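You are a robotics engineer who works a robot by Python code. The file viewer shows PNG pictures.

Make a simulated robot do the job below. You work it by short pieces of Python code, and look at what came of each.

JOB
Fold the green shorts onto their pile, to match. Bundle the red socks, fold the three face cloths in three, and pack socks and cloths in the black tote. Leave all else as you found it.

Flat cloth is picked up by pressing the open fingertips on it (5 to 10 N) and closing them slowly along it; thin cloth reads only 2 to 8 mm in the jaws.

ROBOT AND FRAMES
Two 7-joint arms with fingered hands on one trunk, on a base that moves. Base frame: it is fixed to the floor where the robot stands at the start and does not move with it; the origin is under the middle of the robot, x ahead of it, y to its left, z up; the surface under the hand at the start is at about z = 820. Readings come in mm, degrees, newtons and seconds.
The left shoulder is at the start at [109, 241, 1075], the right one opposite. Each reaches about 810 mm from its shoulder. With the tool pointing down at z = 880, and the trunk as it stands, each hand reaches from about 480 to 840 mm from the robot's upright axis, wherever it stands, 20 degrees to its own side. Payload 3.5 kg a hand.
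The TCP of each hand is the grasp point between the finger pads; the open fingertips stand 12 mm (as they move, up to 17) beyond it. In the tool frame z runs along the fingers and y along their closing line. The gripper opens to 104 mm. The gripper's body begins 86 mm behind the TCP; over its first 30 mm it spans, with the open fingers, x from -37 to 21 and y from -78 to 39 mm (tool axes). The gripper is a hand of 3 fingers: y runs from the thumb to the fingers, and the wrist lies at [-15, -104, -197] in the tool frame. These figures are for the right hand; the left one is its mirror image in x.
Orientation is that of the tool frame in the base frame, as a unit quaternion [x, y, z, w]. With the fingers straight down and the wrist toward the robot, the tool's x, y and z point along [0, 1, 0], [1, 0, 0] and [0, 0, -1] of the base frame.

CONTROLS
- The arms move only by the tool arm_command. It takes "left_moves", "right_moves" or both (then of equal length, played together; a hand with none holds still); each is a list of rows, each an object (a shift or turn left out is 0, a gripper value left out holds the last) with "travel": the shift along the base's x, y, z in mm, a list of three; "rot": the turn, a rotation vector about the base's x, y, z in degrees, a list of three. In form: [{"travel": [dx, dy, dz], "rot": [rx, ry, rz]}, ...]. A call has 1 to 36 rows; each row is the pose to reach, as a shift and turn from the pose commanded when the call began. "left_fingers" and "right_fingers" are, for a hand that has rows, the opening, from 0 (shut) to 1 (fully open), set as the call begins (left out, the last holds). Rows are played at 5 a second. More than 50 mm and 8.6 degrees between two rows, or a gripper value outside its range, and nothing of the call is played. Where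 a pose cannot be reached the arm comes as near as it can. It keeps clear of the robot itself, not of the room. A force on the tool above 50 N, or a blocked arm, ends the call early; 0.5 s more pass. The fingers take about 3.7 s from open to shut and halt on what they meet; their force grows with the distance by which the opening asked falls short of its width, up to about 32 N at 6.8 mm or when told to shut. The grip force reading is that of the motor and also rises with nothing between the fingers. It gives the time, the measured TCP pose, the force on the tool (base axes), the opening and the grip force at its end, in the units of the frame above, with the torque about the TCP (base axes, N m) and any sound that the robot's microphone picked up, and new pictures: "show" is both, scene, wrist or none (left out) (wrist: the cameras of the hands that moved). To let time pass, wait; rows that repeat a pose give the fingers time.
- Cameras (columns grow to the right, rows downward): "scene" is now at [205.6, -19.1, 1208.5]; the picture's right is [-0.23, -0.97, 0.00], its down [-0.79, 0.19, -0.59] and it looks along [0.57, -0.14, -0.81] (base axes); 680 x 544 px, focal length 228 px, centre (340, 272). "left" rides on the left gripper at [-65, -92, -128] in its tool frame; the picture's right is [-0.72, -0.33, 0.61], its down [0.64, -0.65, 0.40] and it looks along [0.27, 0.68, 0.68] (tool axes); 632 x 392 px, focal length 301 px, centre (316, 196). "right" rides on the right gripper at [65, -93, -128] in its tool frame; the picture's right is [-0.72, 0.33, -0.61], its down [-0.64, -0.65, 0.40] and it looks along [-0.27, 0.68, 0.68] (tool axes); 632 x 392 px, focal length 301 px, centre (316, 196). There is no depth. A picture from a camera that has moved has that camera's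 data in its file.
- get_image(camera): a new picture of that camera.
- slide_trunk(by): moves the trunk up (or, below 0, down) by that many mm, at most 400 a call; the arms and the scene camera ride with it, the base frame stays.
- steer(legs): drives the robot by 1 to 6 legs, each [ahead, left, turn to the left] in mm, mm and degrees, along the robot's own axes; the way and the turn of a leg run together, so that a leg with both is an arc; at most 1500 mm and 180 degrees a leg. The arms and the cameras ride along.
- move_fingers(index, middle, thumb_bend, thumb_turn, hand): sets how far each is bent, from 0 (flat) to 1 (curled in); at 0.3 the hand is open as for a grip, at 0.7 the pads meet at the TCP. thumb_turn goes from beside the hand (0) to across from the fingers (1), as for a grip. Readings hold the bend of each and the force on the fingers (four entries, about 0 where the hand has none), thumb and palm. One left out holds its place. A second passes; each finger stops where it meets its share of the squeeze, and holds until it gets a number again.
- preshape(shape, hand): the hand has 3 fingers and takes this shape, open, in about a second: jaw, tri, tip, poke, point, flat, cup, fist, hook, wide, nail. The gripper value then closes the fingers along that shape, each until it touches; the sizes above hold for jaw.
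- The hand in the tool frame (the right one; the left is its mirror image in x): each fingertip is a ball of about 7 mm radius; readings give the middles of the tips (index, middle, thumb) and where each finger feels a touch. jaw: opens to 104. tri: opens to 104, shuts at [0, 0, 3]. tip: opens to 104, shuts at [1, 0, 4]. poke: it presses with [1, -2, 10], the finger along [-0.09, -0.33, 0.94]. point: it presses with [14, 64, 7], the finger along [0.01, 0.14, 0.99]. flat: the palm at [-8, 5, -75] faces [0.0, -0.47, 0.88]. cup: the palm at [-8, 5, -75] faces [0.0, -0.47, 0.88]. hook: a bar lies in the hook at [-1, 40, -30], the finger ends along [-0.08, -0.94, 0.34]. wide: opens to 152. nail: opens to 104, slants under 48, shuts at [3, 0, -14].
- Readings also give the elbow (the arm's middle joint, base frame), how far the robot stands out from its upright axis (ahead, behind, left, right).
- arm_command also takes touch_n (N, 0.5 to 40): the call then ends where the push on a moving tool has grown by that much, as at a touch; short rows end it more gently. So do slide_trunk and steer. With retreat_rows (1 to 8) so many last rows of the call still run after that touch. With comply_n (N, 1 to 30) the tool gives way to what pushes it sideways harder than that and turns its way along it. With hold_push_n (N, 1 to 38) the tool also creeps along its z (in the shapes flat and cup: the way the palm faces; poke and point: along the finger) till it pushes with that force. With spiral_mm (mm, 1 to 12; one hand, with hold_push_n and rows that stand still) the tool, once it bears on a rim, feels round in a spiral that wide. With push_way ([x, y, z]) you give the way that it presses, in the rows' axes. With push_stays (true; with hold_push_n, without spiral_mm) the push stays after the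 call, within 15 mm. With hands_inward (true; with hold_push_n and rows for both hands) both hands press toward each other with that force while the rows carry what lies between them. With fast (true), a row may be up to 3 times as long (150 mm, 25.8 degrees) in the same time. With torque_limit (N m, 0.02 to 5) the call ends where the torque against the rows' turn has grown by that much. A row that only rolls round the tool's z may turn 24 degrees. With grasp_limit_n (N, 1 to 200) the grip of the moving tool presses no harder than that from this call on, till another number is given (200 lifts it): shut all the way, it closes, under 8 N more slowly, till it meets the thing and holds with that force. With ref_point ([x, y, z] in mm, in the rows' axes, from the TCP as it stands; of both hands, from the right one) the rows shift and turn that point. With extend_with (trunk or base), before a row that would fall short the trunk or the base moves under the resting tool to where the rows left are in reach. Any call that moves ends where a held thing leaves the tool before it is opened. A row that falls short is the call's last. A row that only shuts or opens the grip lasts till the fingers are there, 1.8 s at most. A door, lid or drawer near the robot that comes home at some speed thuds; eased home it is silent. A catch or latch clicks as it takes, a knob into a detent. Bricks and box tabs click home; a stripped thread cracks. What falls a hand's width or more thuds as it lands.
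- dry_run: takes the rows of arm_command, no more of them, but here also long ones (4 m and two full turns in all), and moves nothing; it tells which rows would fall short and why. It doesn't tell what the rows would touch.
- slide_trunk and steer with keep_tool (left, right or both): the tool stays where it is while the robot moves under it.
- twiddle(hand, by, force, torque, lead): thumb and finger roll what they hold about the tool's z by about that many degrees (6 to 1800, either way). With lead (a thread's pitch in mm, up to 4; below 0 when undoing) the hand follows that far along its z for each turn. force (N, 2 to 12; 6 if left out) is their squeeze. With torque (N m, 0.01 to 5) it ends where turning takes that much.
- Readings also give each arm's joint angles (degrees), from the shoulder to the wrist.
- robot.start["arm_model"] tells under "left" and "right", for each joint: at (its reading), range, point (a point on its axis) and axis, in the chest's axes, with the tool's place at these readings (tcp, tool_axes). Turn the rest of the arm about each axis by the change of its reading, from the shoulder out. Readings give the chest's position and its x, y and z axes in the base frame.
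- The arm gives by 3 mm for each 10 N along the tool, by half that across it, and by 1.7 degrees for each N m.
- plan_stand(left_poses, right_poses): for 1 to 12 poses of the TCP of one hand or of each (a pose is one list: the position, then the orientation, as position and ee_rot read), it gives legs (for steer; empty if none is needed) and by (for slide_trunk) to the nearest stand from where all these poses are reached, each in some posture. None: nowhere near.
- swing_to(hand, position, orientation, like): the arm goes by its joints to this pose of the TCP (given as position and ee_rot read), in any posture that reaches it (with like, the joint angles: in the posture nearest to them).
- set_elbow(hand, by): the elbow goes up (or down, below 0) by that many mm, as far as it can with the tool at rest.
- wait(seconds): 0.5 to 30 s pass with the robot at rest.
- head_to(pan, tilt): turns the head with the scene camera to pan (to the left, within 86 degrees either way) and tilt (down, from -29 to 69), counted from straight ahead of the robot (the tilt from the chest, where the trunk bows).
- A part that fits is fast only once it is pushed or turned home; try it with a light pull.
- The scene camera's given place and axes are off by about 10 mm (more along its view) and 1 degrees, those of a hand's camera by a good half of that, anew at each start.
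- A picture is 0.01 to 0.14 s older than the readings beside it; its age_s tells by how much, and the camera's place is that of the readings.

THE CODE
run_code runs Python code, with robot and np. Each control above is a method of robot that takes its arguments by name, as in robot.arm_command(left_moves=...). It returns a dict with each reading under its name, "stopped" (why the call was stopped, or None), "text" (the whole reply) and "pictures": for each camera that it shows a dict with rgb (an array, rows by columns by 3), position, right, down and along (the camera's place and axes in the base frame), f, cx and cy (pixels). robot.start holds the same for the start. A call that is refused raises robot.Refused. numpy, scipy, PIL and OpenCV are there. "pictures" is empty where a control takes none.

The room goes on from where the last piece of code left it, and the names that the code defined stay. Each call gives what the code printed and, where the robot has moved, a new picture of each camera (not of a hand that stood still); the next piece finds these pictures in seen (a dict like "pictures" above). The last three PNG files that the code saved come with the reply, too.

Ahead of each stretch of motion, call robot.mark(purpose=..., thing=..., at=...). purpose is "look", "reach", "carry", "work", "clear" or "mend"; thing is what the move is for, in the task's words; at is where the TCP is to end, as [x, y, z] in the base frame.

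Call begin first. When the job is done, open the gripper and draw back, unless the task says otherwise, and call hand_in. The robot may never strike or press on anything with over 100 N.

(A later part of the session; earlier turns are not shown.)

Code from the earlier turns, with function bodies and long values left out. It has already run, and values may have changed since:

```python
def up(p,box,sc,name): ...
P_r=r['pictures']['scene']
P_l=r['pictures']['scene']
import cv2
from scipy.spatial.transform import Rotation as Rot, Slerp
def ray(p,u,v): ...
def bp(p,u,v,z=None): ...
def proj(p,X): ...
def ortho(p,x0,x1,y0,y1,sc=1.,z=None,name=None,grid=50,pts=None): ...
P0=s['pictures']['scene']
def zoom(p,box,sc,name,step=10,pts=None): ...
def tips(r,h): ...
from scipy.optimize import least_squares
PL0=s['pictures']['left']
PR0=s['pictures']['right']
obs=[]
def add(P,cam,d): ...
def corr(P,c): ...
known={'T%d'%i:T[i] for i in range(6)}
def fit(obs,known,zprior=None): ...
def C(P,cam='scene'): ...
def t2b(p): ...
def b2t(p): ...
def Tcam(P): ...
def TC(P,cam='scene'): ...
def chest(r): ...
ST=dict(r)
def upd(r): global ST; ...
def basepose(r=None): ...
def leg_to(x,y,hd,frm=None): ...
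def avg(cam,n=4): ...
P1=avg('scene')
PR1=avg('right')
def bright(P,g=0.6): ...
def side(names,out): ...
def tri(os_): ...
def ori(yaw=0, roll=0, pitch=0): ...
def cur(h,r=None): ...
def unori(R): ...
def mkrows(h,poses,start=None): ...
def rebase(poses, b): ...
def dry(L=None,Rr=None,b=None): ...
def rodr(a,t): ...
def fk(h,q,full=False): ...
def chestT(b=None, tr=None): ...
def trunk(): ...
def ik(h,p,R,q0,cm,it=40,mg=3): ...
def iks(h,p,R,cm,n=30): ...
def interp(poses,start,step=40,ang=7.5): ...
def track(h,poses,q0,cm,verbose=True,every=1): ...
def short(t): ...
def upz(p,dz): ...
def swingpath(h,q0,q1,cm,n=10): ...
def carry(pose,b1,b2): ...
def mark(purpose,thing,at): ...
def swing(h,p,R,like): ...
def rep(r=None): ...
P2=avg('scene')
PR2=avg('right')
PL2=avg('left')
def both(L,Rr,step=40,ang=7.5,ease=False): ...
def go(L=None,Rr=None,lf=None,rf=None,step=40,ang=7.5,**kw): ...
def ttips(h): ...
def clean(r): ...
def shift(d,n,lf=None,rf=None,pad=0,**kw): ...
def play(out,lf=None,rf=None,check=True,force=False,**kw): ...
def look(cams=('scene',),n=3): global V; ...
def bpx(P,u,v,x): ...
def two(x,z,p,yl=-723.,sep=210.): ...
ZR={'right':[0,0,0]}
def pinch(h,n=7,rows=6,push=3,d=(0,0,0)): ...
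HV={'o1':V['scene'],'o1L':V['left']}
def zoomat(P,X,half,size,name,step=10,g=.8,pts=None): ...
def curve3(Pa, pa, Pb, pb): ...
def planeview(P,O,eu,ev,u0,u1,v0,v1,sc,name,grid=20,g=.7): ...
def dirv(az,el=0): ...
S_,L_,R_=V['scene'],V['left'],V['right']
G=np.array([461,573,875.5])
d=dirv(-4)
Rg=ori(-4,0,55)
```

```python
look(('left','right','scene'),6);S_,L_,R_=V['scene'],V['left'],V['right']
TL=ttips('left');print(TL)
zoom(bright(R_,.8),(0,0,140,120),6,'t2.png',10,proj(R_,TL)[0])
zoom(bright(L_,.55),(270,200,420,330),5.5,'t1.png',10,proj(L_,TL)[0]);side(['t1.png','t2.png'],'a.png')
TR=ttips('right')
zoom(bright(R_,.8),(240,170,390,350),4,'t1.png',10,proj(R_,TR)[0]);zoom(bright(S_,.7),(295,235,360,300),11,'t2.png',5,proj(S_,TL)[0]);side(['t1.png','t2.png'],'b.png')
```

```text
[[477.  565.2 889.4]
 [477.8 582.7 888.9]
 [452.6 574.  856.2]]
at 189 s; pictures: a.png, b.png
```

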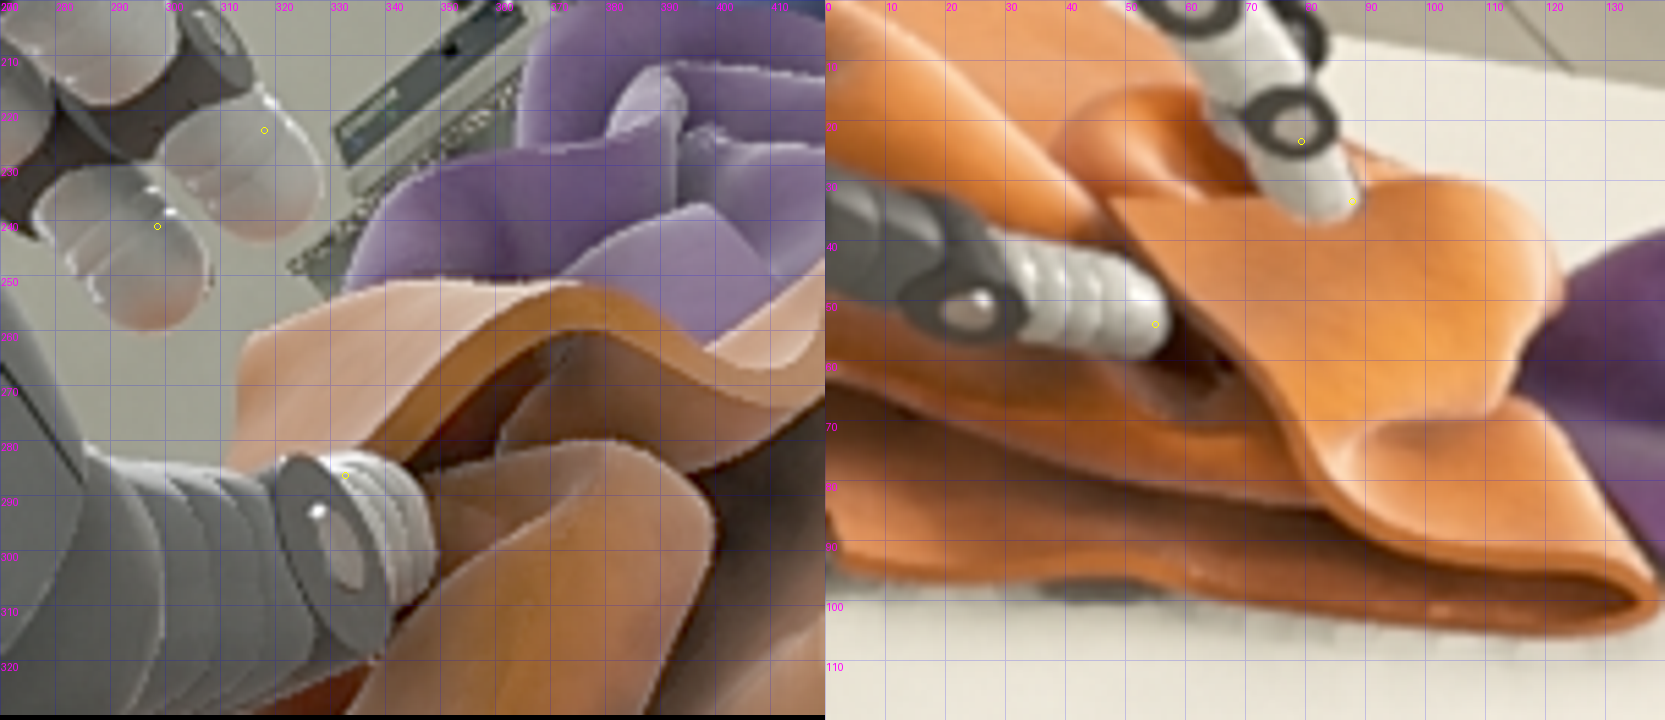

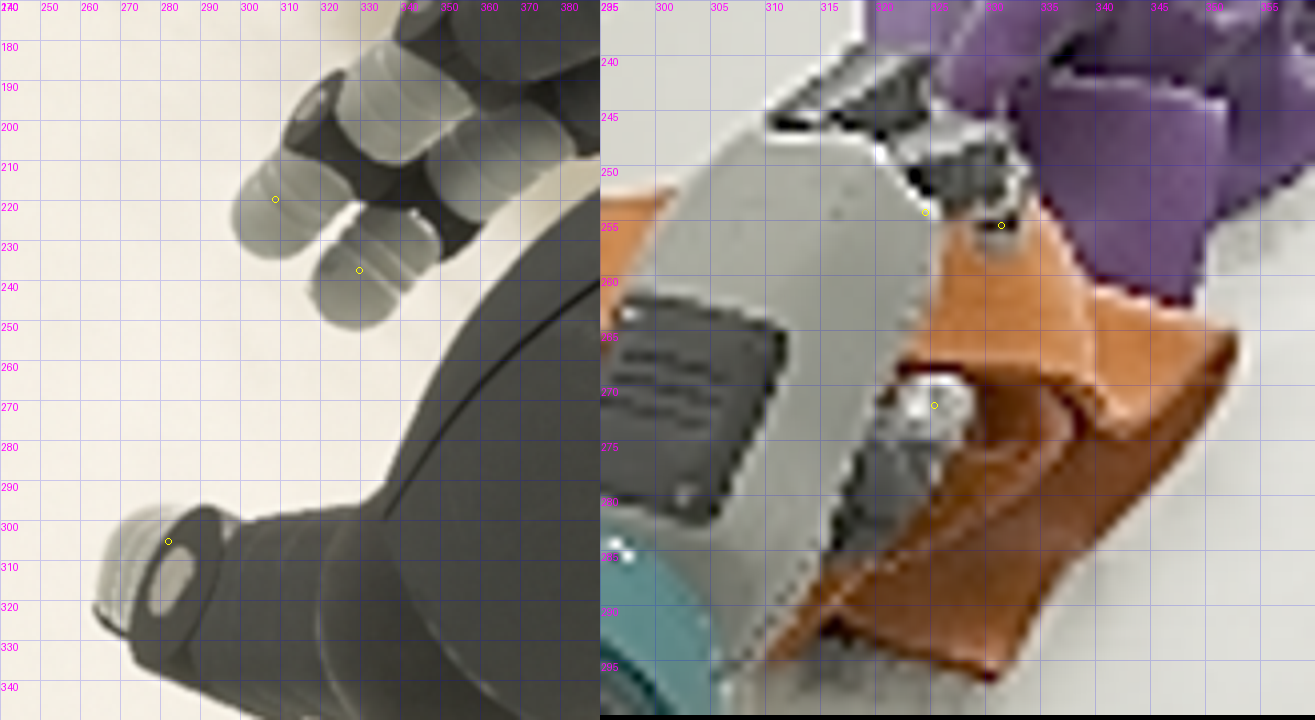

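```python
sift=cv2.SIFT_create(nfeatures=6000,contrastThreshold=0.015)
def feats(P):
    g=cv2.cvtColor(bright(P,.7)['rgb'].astype(np.uint8),cv2.COLOR_RGB2GRAY);g=cv2.resize(g,None,fx=2,fy=2,interpolation=cv2.INTER_CUBIC)
    k,d=sift.detectAndCompute(g,None);return np.array([((a.pt[0]+.5-.25)/2,(a.pt[1]+.5-.25)/2) for a in k]),d
def rays(P,uv):
    d=np.array(P['along'])+np.outer((uv[:,0]-P['cx'])/P['f'],P['right'])+np.outer((uv[:,1]-P['cy'])/P['f'],P['down']);return d/np.linalg.norm(d,axis=1)[:,None]
def epi(Pa,ua,Pb,ub):
    a=rays(Pa,ua);b=rays(Pb,ub);t=np.array(Pb['position'])-Pa['position'];t=t/np.linalg.norm(t)
    na=np.cross(t,a);nb=np.cross(t,b);return np.einsum('ij,ij->i',na,b)/np.sqrt((na**2).sum(1)+(nb**2).sum(1))*260
groups=[[('scene',TC(P0)),('scene',TC(P_r)),('scene',TC(P_l)),('left',TC(PL0,'left')),('right',TC(PR0,'right'))],
        [('scene',TC(P1)),('right',TC(PR1,'right'))],[('scene',TC(P2)),('right',TC(PR2,'right')),('left',TC(PL2,'left'))],
        [('scene',HV['o2']),('left',HV['o2L']),('right',HV['o2R']),('left',L_)],[('scene',HV['o1']),('left',HV['o1L'])]]
pairs=[];bf=cv2.BFMatcher()
for g in groups:
    F=[feats(P) for c,P in g]
    for i in range(len(g)):
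        for j in range(i):
            m=[a for a,b in bf.knnMatch(F[i][1],F[j][1],k=2) if a.distance<.72*b.distance]
            if not m:continue
            ua=F[i][0][[a.queryIdx for a in m]];ub=F[j][0][[a.trainIdx for a in m]]
            ok=np.abs(epi(g[i][1],ua,g[j][1],ub))<6
            if ok.sum()>=5:pairs.append((g[i],ua[ok],g[j],ub[ok]));print(g[i][0],g[j][0],ok.sum(),np.round(np.median(np.abs(epi(g[i][1],ua[ok],g[j][1],ub[ok]))),2))
tipobs=[('left',L_,TL[0],(317.5,232.5),1.5),('left',L_,TL[1],(297,249),1.5),('left',L_,TL[2],(337,294.5),2),
        ('right',R_,TR[0],(309,223.5),1.5),('right',R_,TR[1],(329,241),1.5),('right',R_,TR[2],(277,309),2),
        ('right',R_,TL[2],(50,51),1.5),('right',R_,TL[0],(82,30),1.5),('scene',S_,TL[2],(325.5,272),1)]
tb=lambda X:b2t(X)
for P,c,k,uv in obs:
    if k[0]=='T':tipobs.append((c,TC(P,c),b2t(known[k]),uv,1.5))
def res2(x):
    Cc=dict(scene=x[:6],left=x[6:12],right=x[12:]);r=[]
    for (ca,Pa),ua,(cb,Pb),ub in pairs:r.append(epi(corr(Pa,Cc[ca]),ua,corr(Pb,Cc[cb]),ub)/.6)
    for c,P,X,uv,sg in tipobs:r.append((proj(corr(P,Cc[c]),X)[0]-uv)/sg*2)
    r.append(x/np.array([3,3,4,.3,.3,.3]+[6,6,8,.7,.7,.7]*2));return np.concatenate(r)
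o=least_squares(res2,np.zeros(18),loss='soft_l1');np.set_printoptions(precision=2);print(o.x.reshape(3,6));np.set_printoptions(precision=1)
print(np.median(np.abs(res2(np.zeros(18)))),np.median(np.abs(res2(o.x))));print(res2(o.x)[-18-2*len(tipobs):-18])
```

```text
scene scene 44 0.29
scene scene 16 0.73
scene scene 5 1.72
left scene 9 1.15
left scene 5 2.6
left scene 19 0.15
right scene 11 0.18
right scene 20 0.4
right scene 18 0.98
right scene 8 1.83
left scene 7 0.56
left scene 13 0.74
right scene 23 0.64
right left 21 1.21
left left 12 0.38
left right 25 0.41
left scene 24 0.79
[[ 0.56  1.15  0.1   0.27 -0.06  0.07]
 [ 0.32 -3.53  3.92  0.17 -0.03 -0.17]
 [-1.87 -0.73  2.42  0.06  0.71 -0.25]]
0.9649716614751125 0.3963474176808397
[ 0.4 -2.   1.  -0.5 -4.5  2.  -1.2 -2.3  0.1 -1.8  4.2  0.2 -1.3  0.5  1.1  1.2 -0.1  1.1  0.   0.2 -0.2 -0.2  0.7 -0.1 -0.3  1.8 -0.1  0.7  0.7  1.3 -0.
 -0.7 -0.3  0.1  0.4  0.8]
at 189 s; pictures: none, as the robot has not moved
```

```python
CAL2=dict(scene=o.x[:6],left=o.x[6:12],right=o.x[12:])
def TC(P,cam='scene'): return corr(Tcam(C(P,cam)),CAL2[cam])
ALL=[]
def look(cams=('scene',),n=3):
    global V
    V={c:TC(avg(c,n),c) for c in cams};ALL.append((ST['clock'],V));return V
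look(('left','right','scene'),6);S_,L_,R_=V['scene'],V['left'],V['right']
e2R=[(47,33),(52,40),(57,47),(63,54),(70,61),(76,70),(80,80),(86,87),(95,91)]
print(curve3(R_,e2R,L_,[(320,298),(337,284),(347,273),(357,263),(368,256),(378,256),(388,262),(398,269),(410,272),(420,268)]))
print(curve3(R_,e2R,S_,[(319,268),(322,268),(328,268),(335,268.7),(339,270.5),(342,274),(346,272)]))
print(curve3(R_,[(47,33),(60,33),(72,33)],L_,[(311,295),(312,283),(313,270),(315,261)]))
print(TL)
```

```text
[[458.  590.  866.6  19.2]
 [460.9 586.4 861.4   6.9]
 [461.9 578.8 858.7   0.3]
 [461.1 565.9 859.8   0.2]
 [461.  552.8 861.3   0.2]
 [462.2 543.6 857.4   0.3]
 [465.3 540.4 847.    0.1]
 [470.1 536.9 840.3   0.2]
 [478.  533.6 837.1   0. ]]
[[459.1 592.4 865.1   1.2]
 [462.6 589.8 859.    0. ]
 [450.1 555.8 874.9   0. ]
 [450.8 546.6 873.8   0. ]
 [456.1 544.1 867.9   0.1]
 [460.  539.7 860.5   0.1]
 [462.2 535.2 851.3   0.2]
 [470.1 536.9 840.3   1.4]
 [482.2 540.  831.5   0.8]]
[[451.  575.7 876.    7.2]
 [464.3 579.9 874.7   4.2]
 [477.5 583.8 873.6   1.7]]
[[477.  565.2 889.4]
 [477.8 582.7 888.9]
 [452.6 574.  856.2]]
at 189 s; pictures: none, as the robot has not moved
```

```python
def tcp_for_thumb(T,R,half): 
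    A=R.as_matrix();return np.array(T,float)+half*A[:,1]-2.5*A[:,2]
T0=np.array([452.5,576,854.5])
go([(tcp_for_thumb(T0,ori(0,0,p),hh),ori(0,0,p)) for p,hh in ((48,23),(41,25),(34,25),(27,25),(20,25))],None,lf=.35,step=12,ang=7.5)
look(('left','right'),2);zoom(bright(V['right'],.8),(0,0,140,120),5,'t1.png',0)
A=cur('left')[1].as_matrix()
shift({'left':-16*A[:,1]},6,lf=0,pad=2);rep()
look(('left','right'),2);zoom(bright(V['right'],.8),(0,0,140,120),5,'t2.png',0);side(['t1.png','t2.png'],'a.png')
```

```text
left [460.2 576.3 859.9] [ 0.3 -0.2 20.1] w 0.0 gf 32.0 F [1.2 0.8 0.1] q [ 79.  41. -72. 113.  20. -76.  71.] elb [164. 837. 980.]
right [399.7 229.9 985.1] [20.1  9.8 10.1] w 36.7 gf 0.1 F [-0.4  0.1 -0.2] q [ 126.   60. -101.  115.   80.  -50.   44.] elb [ 101.  -70. 1136.]
base [-168.7  424.2    0.3] trunk [  87.3 1082.7   14.3] [-177.0, 578.0] clock 192.4
at 193 s; pictures: scene, left, a.png
```

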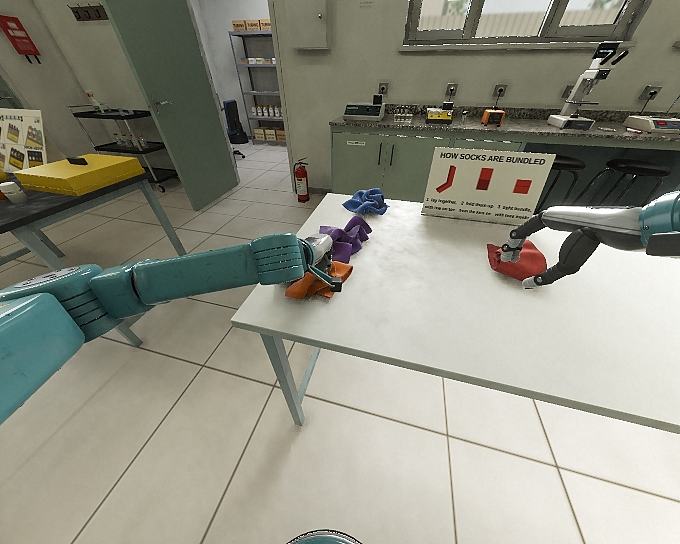

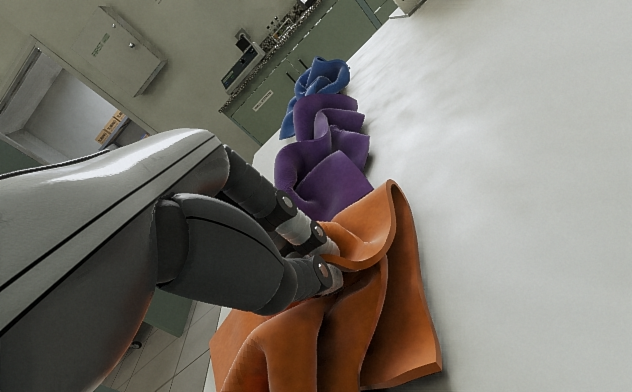

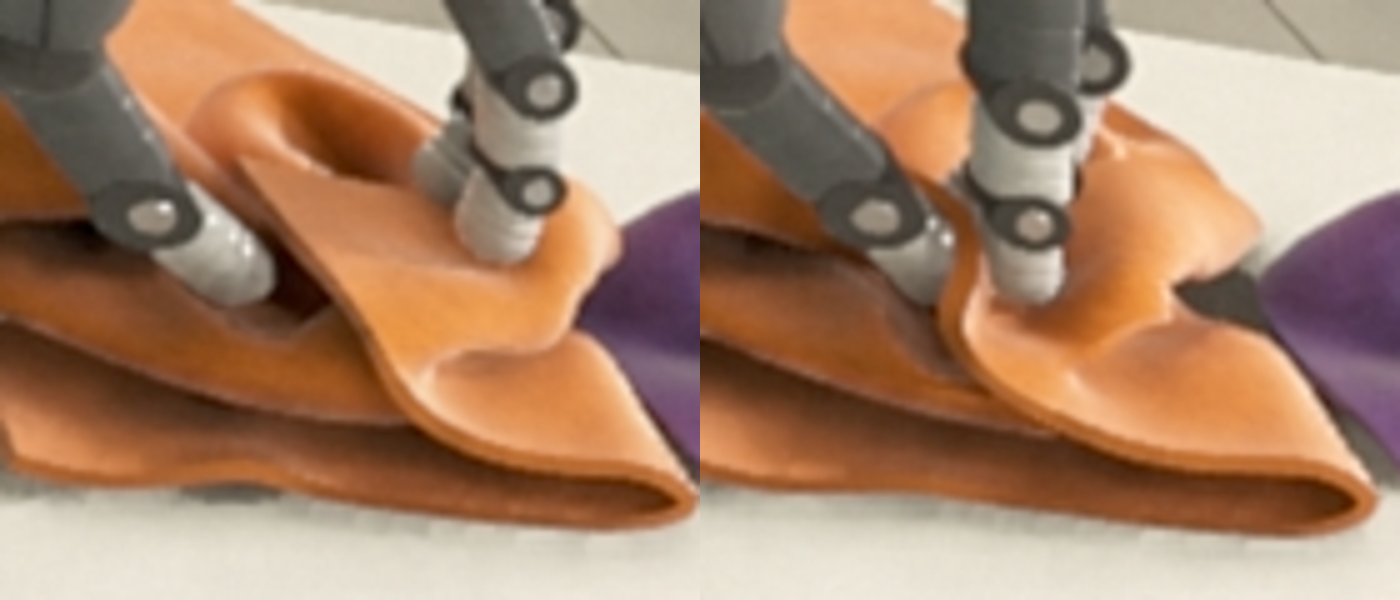

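```python
mark('work','face cloths',[400,450,1250])
go([([458,560,960],ori(0,0,25)),([430,510,1100],ori(0,0,38)),([400,450,1250],ori(0,0,50))],None,step=[20,28,28]);rep()
upd(robot.head_to(pan=0,tilt=30))
look(('scene','left','right'),1)
zoom(bright(V['scene'],.8),(230,100,450,400),3.4,'a.png',20)
```

```text
left [ 399.8  449.5 1249.6] [-0.   0.2 50. ] w 0.0 gf 31.8 F [ 0.5  0.8 -1.2] q [ 120.   14.  -61.  110.   24. -105.   66.] elb [ 221.  711. 1172.]
right [399.9 230.  984.5] [20.1  9.7 10. ] w 36.7 gf 0.1 F [-0.3 -0.   0.3] q [ 126.   60. -101.  115.   80.  -49.   44.] elb [ 101.  -69. 1137.]
base [-168.7  424.2    0.3] trunk [  87.  1084.    14.2] [-177.0, 578.0] clock 197.1
at 199 s; pictures: scene, left, a.png
```

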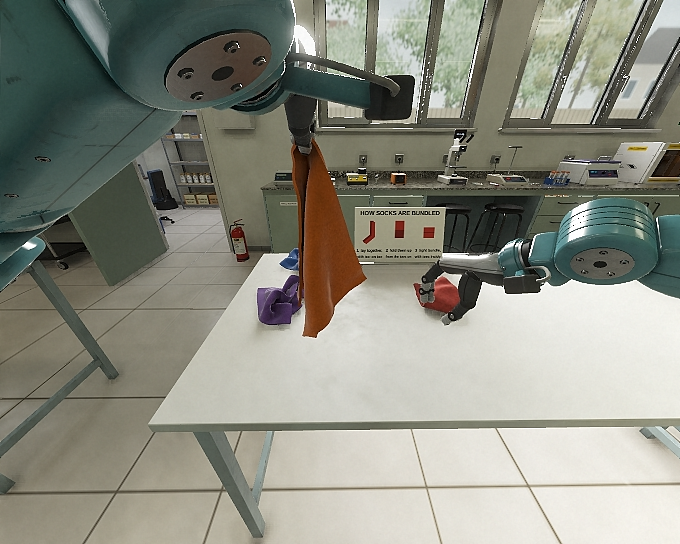

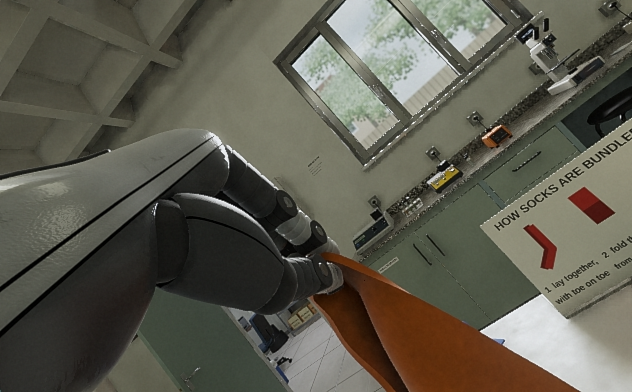

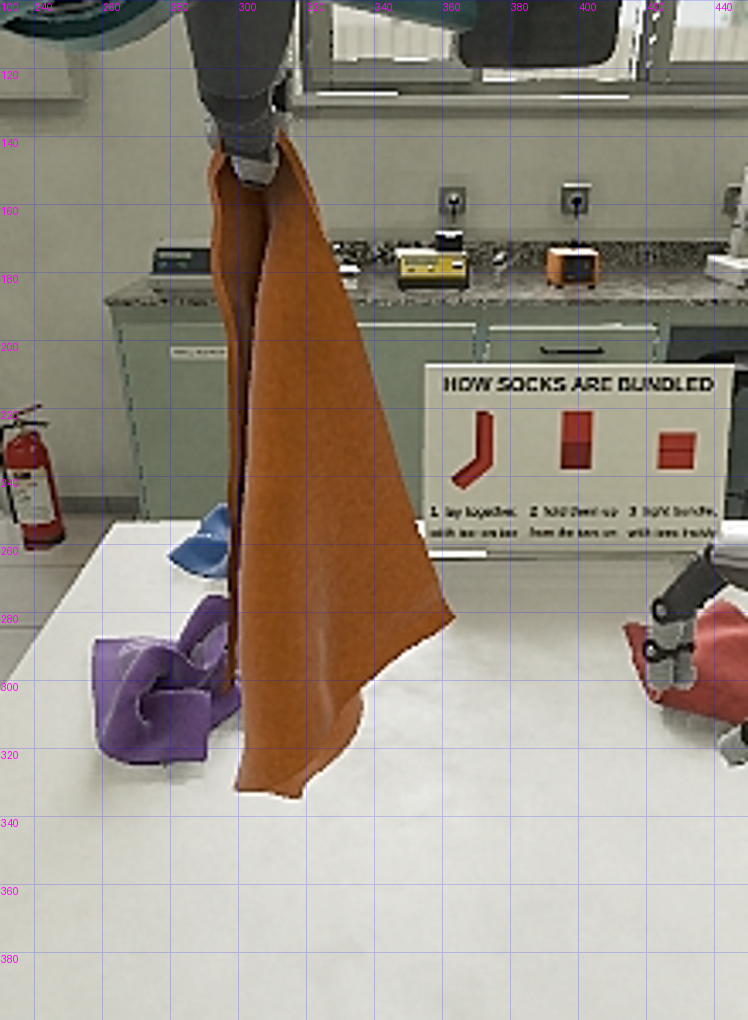

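```python
look(('scene','left','right'),2);S_,L_,R_=V['scene'],V['left'],V['right']
zoom(bright(S_,.8),(270,120,390,350),4,'t1.png',10);zoom(bright(L_,.6),(290,230,600,392),3,'t2.png',20);side(['t1.png','t2.png'],'a.png')
pts=curve3(L_,[(380,274),(430,301),(480,330),(530,360),(575,388)],S_,[(313,139),(322,160),(335,198),(350,240),(364,281)]);print(pts)
print(bpx(S_,364,281,410),bpx(S_,318,335,410))
```

```text
[[ 406.9  427.8 1221.6    0.2]
 [ 415.9  418.  1190.8    0.2]
 [ 419.5  407.8 1161.     0.1]
 [ 418.7  397.7 1134.6    0.3]
 [ 418.4  389.5 1111.6    0.2]]
[ 410.   363.  1035.6] [410.  448.6 910.4]
at 200 s; pictures: a.png
```

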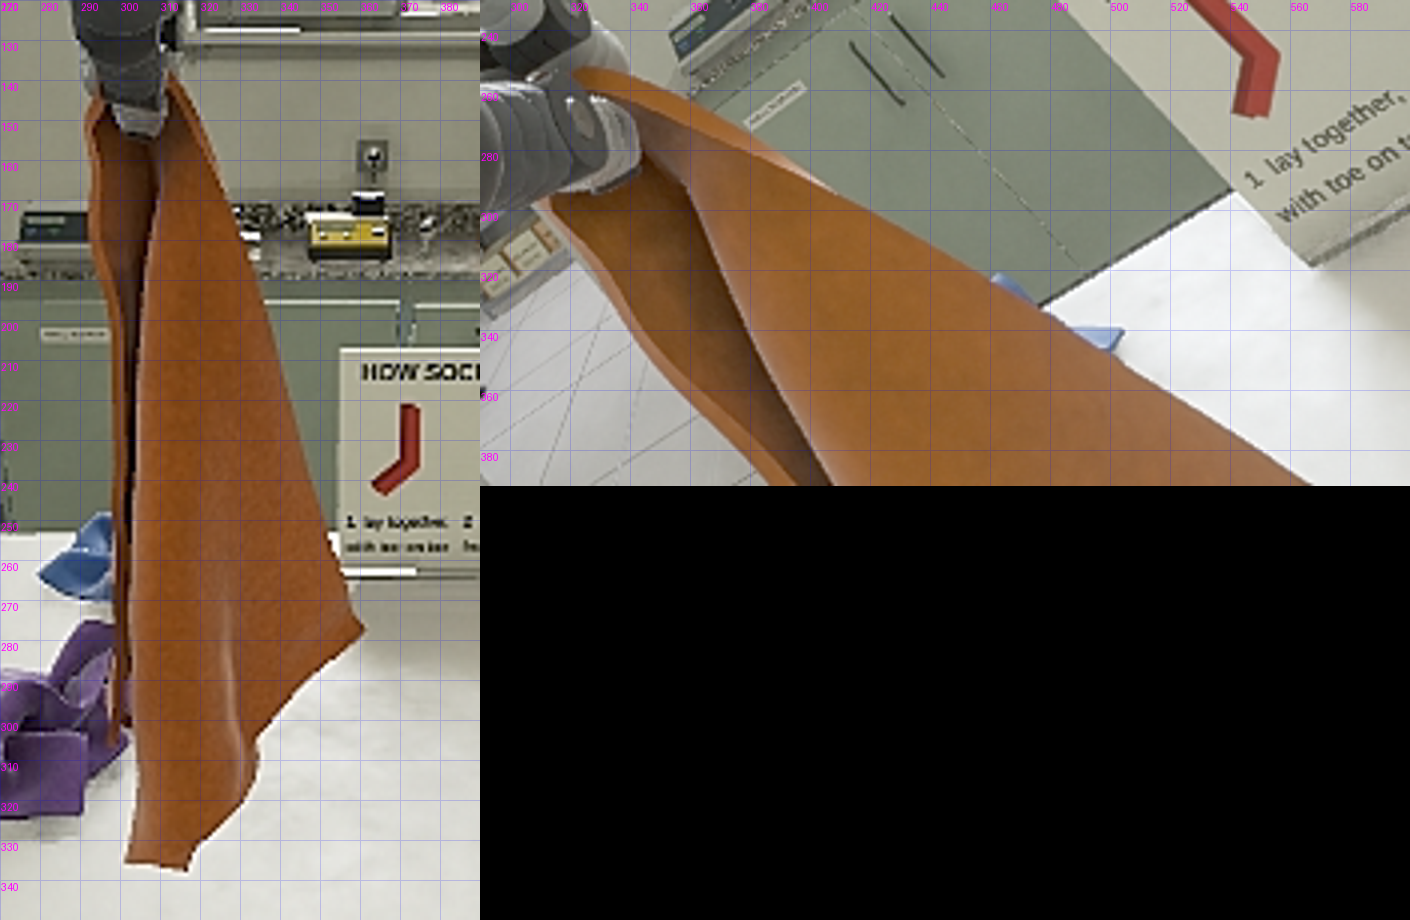

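```python
mark('reach','face cloths',[422,385,1040])
go(None,[([422,300,1062],ori(0,70,0))],rf=.5,step=30,ang=7);rep()
look(('scene','right'),1);S_,R_=V['scene'],V['right']
zoom(bright(S_,.8),(290,200,450,350),5,'t1.png',10);zoom(bright(R_,.8),(100,120,400,392),2.8,'t2.png',20);side(['t1.png','t2.png'],'a.png')
```

```text
left [ 399.6  449.3 1249.6] [-0.   0.2 50. ] w 0.0 gf 32.2 F [ 0.9  1.6 -0.5] q [ 120.   14.  -61.  110.   24. -105.   66.] elb [ 222.  712. 1171.]
right [ 421.9  300.2 1062. ] [ 0.1 70.2  0.1] w 49.7 gf 0.1 F [ 0.5 -1.   1.1] q [112.  62. -93. 108. 109. -19.  63.] elb [ 106.  -72. 1098.]
base [-168.7  424.2    0.3] trunk [  87.6 1082.1   14.3] [-177.0, 578.0] clock 202.3
at 203 s; pictures: scene, right, a.png
```

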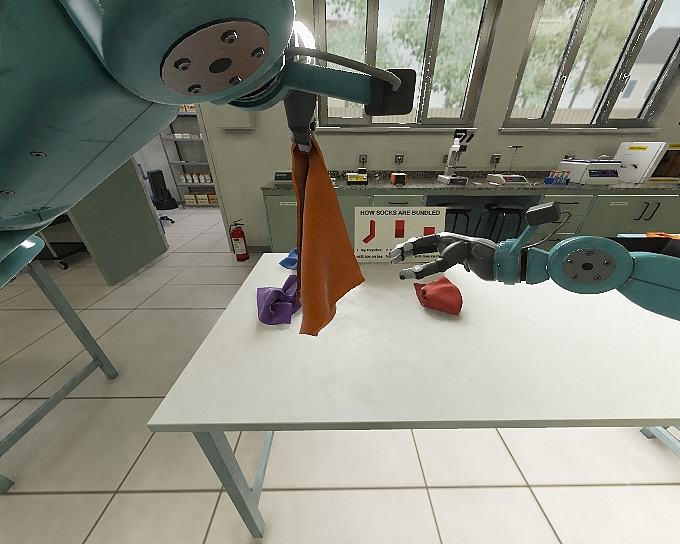

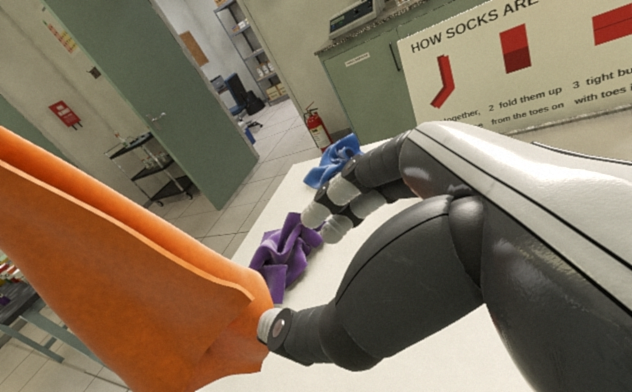

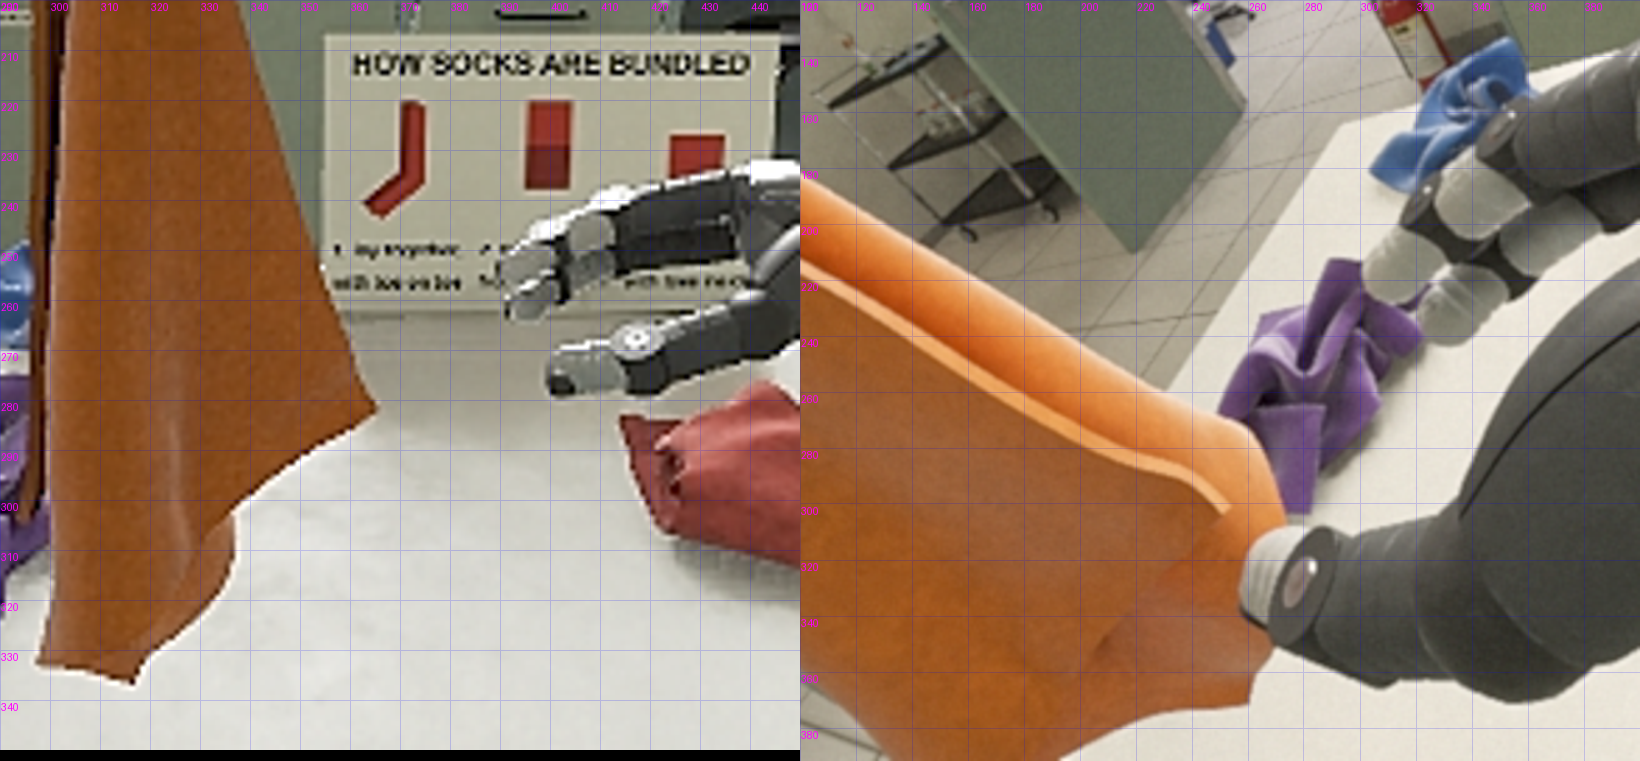

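```python
B,e=tri([(S_,(365.5,281.5)),(R_,(252,303))]);print(B,e)
print(curve3(R_,[(238,290),(215,282),(180,262),(140,238),(100,216)],S_,[(365.5,281.5),(361,272),(354,252),(345,228),(335,200),(328,180)]))
print(curve3(R_,[(238,315),(222,336),(205,356)],S_,[(365.5,281.5),(355,288),(345,294),(336,301),(330,308)]))
print('fold behind',bpx(R_,260,273,470),bpx(R_,260,273,440))
```

```text
[ 414.6  359.9 1030.7] [0.1551994505178751, 0.41160781408436903]
[[ 416.9  365.6 1042.5    0. ]
 [ 412.4  371.1 1057.6    0.1]
 [ 409.9  379.5 1081.5    0.1]
 [ 407.9  388.5 1106.6    0.1]
 [ 405.2  396.8 1128.7    0.1]]
[[ 407.   370.3 1028.1    0.1]
 [ 402.8  407.4 1001.5    0. ]
 [ 388.1  419.7  996.8    0.1]]
fold behind [470.  415.7 991.6] [ 440.   368.6 1030.3]
at 203 s; pictures: none, as the robot has not moved
```

```python
G=np.array([411,381,1039.]);Rg=ori(0,70,0);zz=Rg.apply([0,0,1])
mark('reach','face cloths',G)
go(None,[(G-zz*45,Rg),(G,Rg)],rf=.34,step=[14,11])
look(('right',),1);zoom(bright(V['right'],.8),(200,170,400,370),3.8,'t1.png',0)
shift(ZR,7,rf=0);rep()
look(('right','scene'),1);zoom(bright(V['right'],.8),(200,170,400,370),3.8,'t2.png',0);side(['t1.png','t2.png'],'a.png')
```

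```text
left [ 399.5  449.5 1249.7] [-0.1  0.1 50.1] w 0.0 gf 32.0 F [ 1.1  1.2 -0.9] q [ 120.   14.  -61.  110.   24. -105.   66.] elb [ 222.  712. 1171.]
right [ 411.2  380.5 1038.9] [-0.3 70.1  0.1] w 0.0 gf 32.4 F [ 1.  -0.8  1.7] q [111.  52. -96. 113.  58. -17. 115.] elb [ 146.  -40. 1099.]
base [-168.7  424.2    0.3] trunk [  87.6 1082.1   14.3] [-177.0, 578.0] clock 208.4
at 208 s; pictures: scene, right, a.png
```

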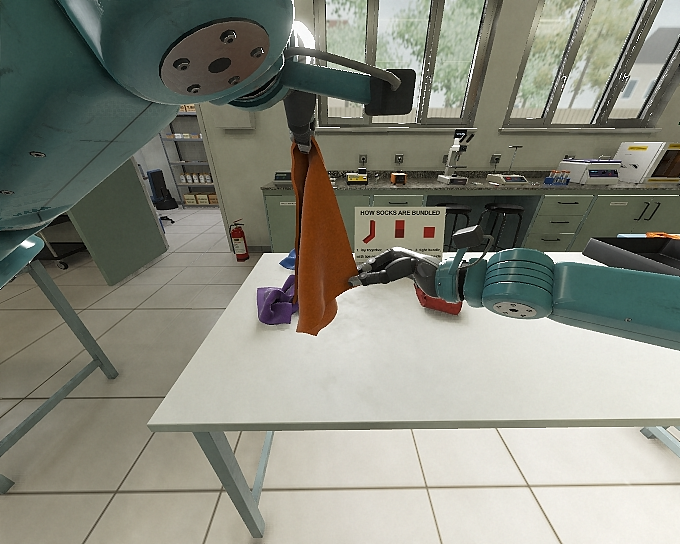

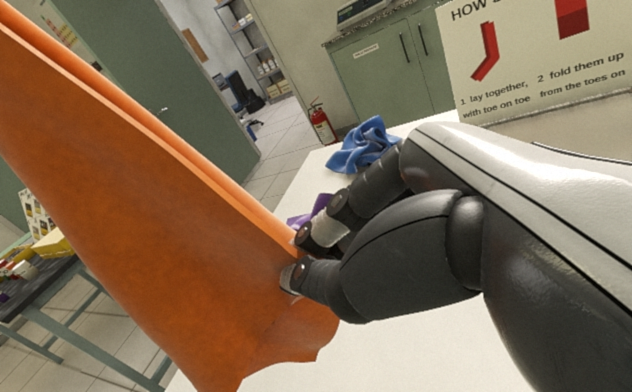

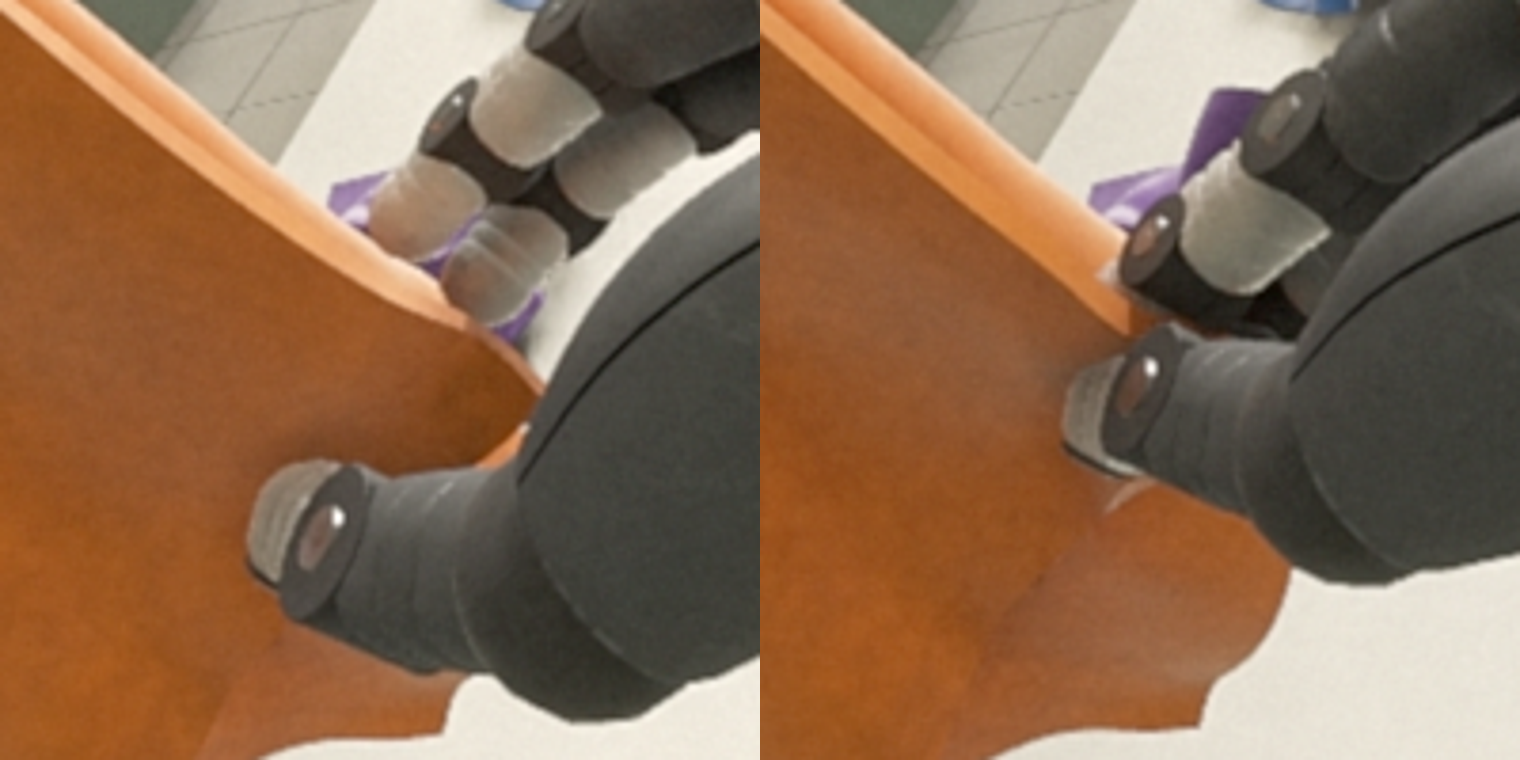

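```python
def level(mid1,sep1,RL1,RR1,n=12):
    (pl,Rl),(pr,Rr)=cur('left'),cur('right');m0=(pl+pr)/2;v0=pl-pr;s0=np.linalg.norm(v0);v0=v0/s0;v1=np.array([0,1.,0])
    ax=np.cross(v0,v1);an=np.arctan2(np.linalg.norm(ax),v0@v1);ax/=np.linalg.norm(ax);L=[];R=[]
    for j in range(1,n+1):
        t=j/n;t=t*t*(3-2*t)*.5+t*.5
        v=Rot.from_rotvec(ax*an*t).apply(v0)*(s0+(sep1-s0)*t-8*np.sin(np.pi*t));m=m0+(np.array(mid1)-m0)*t
        L.append((m+v/2,Rot.from_rotvec((RL1*Rl.inv()).as_rotvec()*t)*Rl));R.append((m-v/2,Rot.from_rotvec((RR1*Rr.inv()).as_rotvec()*t)*Rr))
    return {'left':L,'right':R}
print(np.linalg.norm(cur('left')[0]-cur('right')[0]))
mark('work','face cloths',[400,315,1115])
play(level([400,424,1115],218,ori(0,-14,40),ori(0,12,40),13));rep()
look(('scene','left','right'),1)
planeview(V['scene'],[412,424,1115],[0,-1,0],[0,0,-1],-180,180,-40,300,2.6,'a.png',grid=20)
```

```text
222.12595525962286
left [ 399.4  533.  1115.5] [ -0.1 -13.9  39.7] w 0.0 gf 32.2 F [1.2 0.6 0.2] q [ 94.  40. -52. 131.  31. -88.  71.] elb [ 183.  837. 1052.]
right [ 399.6  314.9 1115.3] [-0.2 12.2 39.7] w 0.0 gf 31.9 F [ 0.3 -0.3  0. ] q [ 137.   45. -100.  130.   38.  -72.  100.] elb [ 136.  -14. 1201.]
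base [-168.7  424.2    0.3] trunk [  86.9 1083.6   14.2] [-177.0, 578.0] clock 211.5
at 212 s; pictures: scene, right, left, a.png
```

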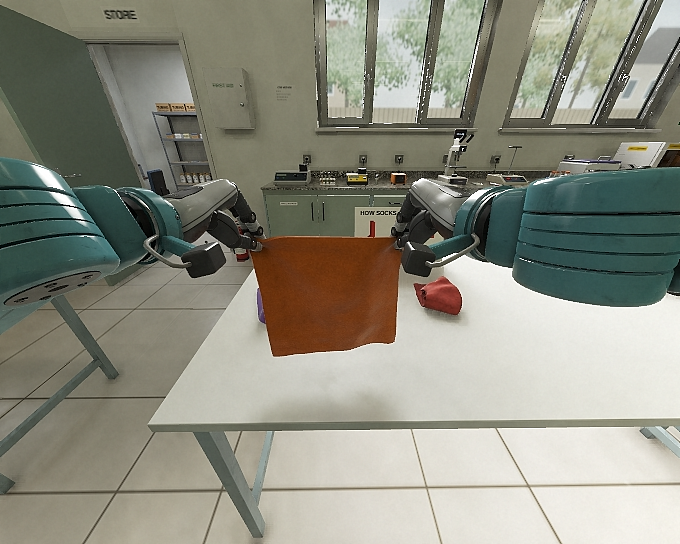

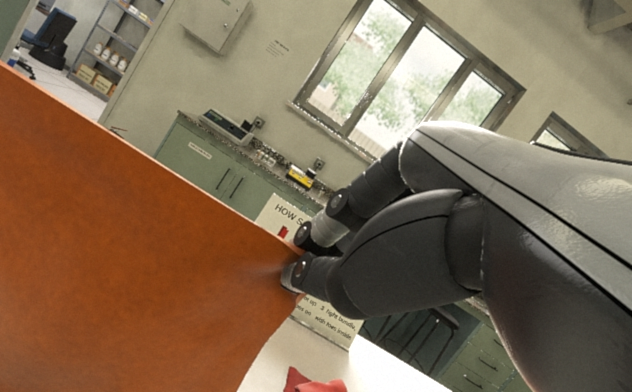

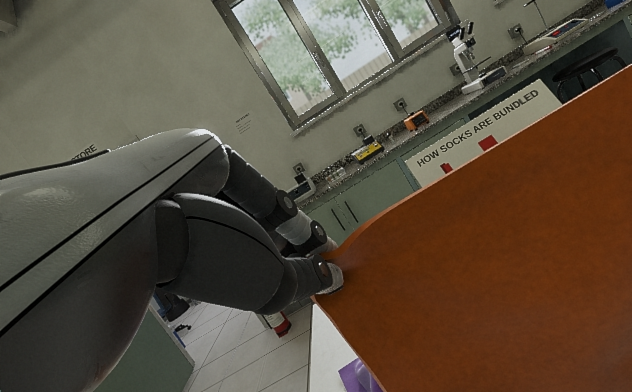

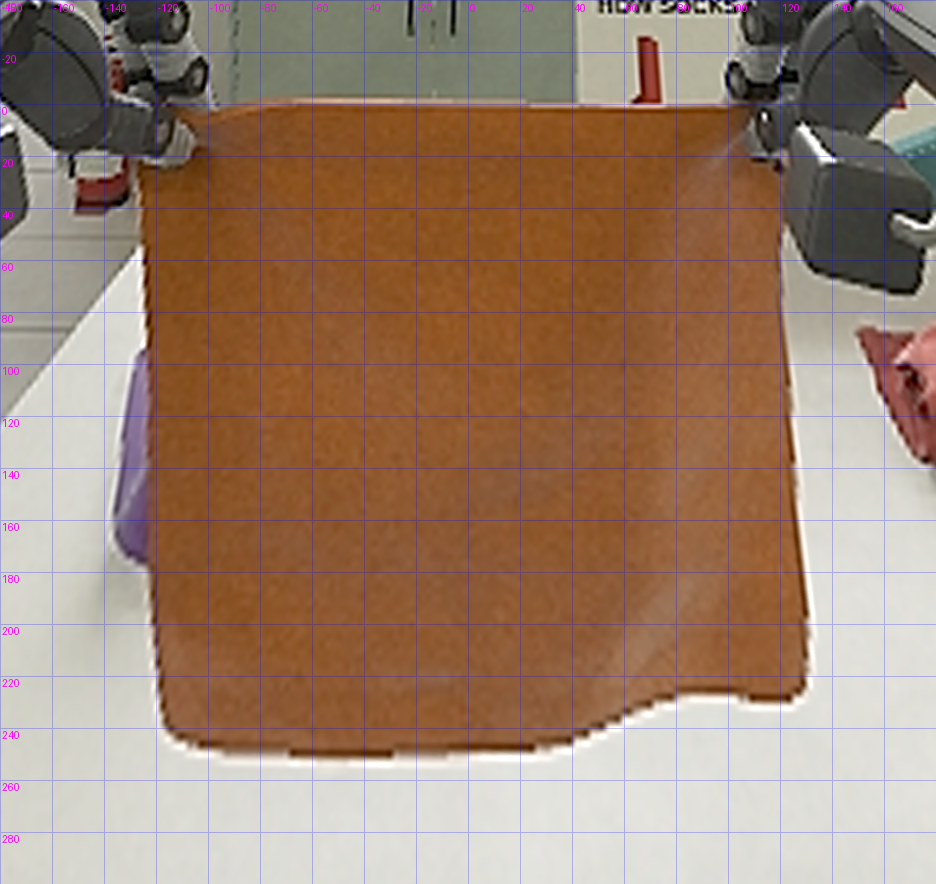

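```python
mark('carry','face cloths',[354,-589,1115])
upd(robot.steer(legs=[leg_to(-212,-480,0)]))
upd(robot.head_to(pan=0,tilt=45));rep()
look(('scene',),1)
for u in (250,430):
    col=V['scene']['rgb'][250:420,u].mean(1);g=np.abs(np.diff(col));v=250+int(np.argmax(g>25))+1;print(u,v,bp(V['scene'],u,v,821))
planeview(V['scene'],(cur('left')[0]+cur('right')[0])/2+[12,0,0],[0,-1,0],[0,0,-1],-180,180,-40,300,2.2,'a.png',grid=20)
```

```text
left [ 355.4 -378.3 1115.3] [ -0.1 -13.9  39.7] w 0.0 gf 32.0 F [ 1.6  0.7 -0.6] q [ 94.  40. -52. 131.  31. -88.  71.] elb [ 138.  -75. 1052.]
right [ 355.1 -596.2 1115.1] [-0.3 12.1 39.6] w 0.0 gf 31.6 F [-0.1  0.2  0.2] q [ 137.   45. -100.  130.   38.  -72.  100.] elb [  92. -925. 1201.]
base [-214.7 -490.     0.1] trunk [  88.5 1083.5   14.2] [-178.0, 577.0] clock 218.2
250 314 [ 294.4 -320.4  821. ]
430 273 [ 413.9 -730.9  821. ]
at 218 s; pictures: scene, right, left, a.png
```

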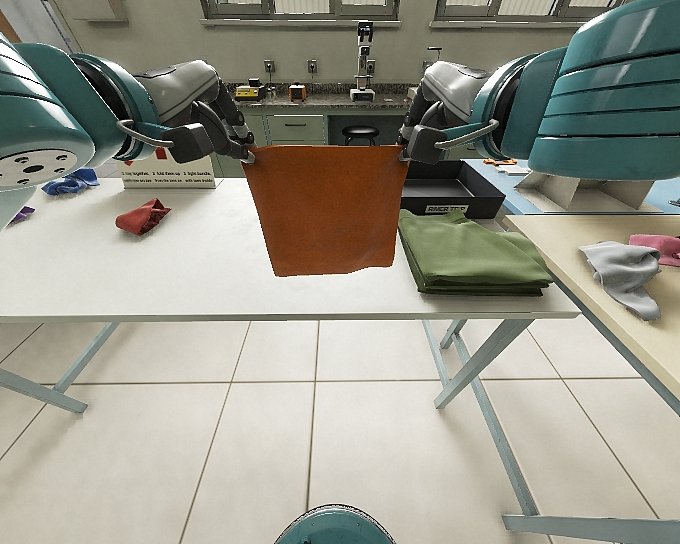

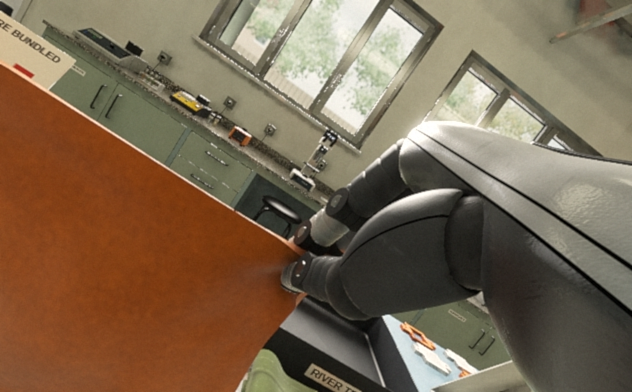

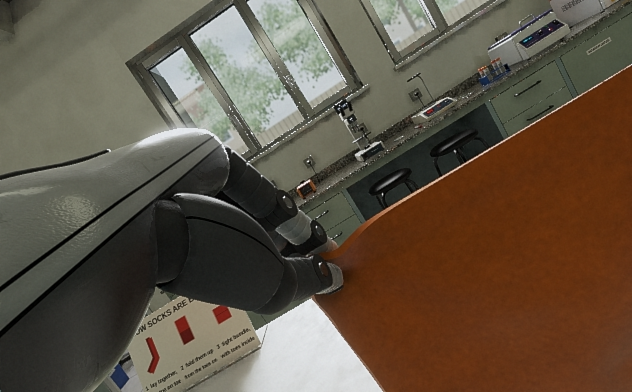

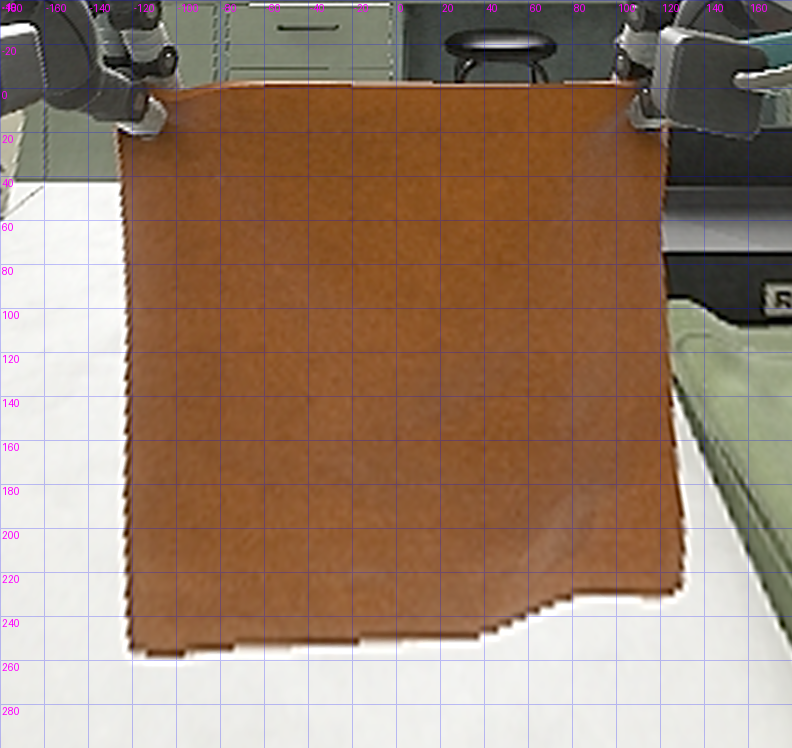

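```python
def pair(x,z,p,yc,sep=218,rl=-14,rr=12): return ([x,yc+sep/2,z],ori(0,rl,p)),([x,yc-sep/2,z],ori(0,rr,p))
def gop(W,**kw): return go([w[0] for w in W],[w[1] for w in W],**kw)
yc=-487
mark('work','face cloths',[294,yc-109,856])
gop([pair(354,1078,38,yc),pair(313,1043,36,yc),pair(272,1001,34,yc)],step=[14,13,13]);rep()
look(('scene','left','right'),1);zoom(bright(V['scene'],.7),(220,180,440,340),3.6,'t1.png',0)
gop([pair(355,918,34,yc)],step=13);rep()
look(('scene','left','right'),1);zoom(bright(V['scene'],.7),(220,180,440,340),3.6,'t2.png',0);side(['t1.png','t2.png'],'a.png')
ortho(V['scene'],240,440,-650,-330,3,z=830,name='b.png',grid=20)
```

```text
DRY: left hand would fall short: row 9, 10, 11, 12, 13 (row 9: joint 4 at its end (1 is at the shoulder); short by 5.0 mm and 0.0 degrees; the last pose is in reach with the trunk moved by 100.0 mm; with extend_with the robot looks for a place from which the rows are in reach)
right hand would fall short: row 10, 11, 12, 13 (row 10: joint 4 at its end (1 is at the shoulder); short by 11.0 mm and 0.0 degrees; the last pose is in reach with the trunk moved by 100.0 mm; with extend_with the robot looks for a place from which the rows are in reach)
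left fingertips at the last pose, as now bent (base frame): [[104.0, -463.0, 1001.0], [110.0, -447.0, 998.0], [96.0, -454.0, 993.0]]
right fingertips at the last pose, as now bent (base frame): [[23.0, -649.0, 1001.0], [17.0, -664.0, 997.0], [14.0, -653.0, 995.0]]
Traceback (most recent call last):
  File "code81", line 6, in <module>
    gop([pair(354,1078,38,yc),pair(313,1043,36,yc),pair(272,1001,34,yc)],step=[14,13,13]);rep()
    ~~~^^^^^^^^^^^^^^^^^^^^^^^^^^^^^^^^^^^^^^^^^^^^^^^^^^^^^^^^^^^^^^^^^^^^^^^^^^^^^^^^^^
  File "code81", line 3, in gop
    def gop(W,**kw): return go([w[0] for w in W],[w[1] for w in W],**kw)
                            ~~^^^^^^^^^^^^^^^^^^^^^^^^^^^^^^^^^^^^^^^^^^
  File "code20", line 30, in go
    return play(both(L,Rr,step,ang),lf,rf,**kw)
  File "code21", line 17, in play
    if not force: raise RuntimeError('not played')
                  ^^^^^^^^^^^^^^^^^^^^^^^^^^^^^^^^
RuntimeError: not played
at 218 s; pictures: scene
```

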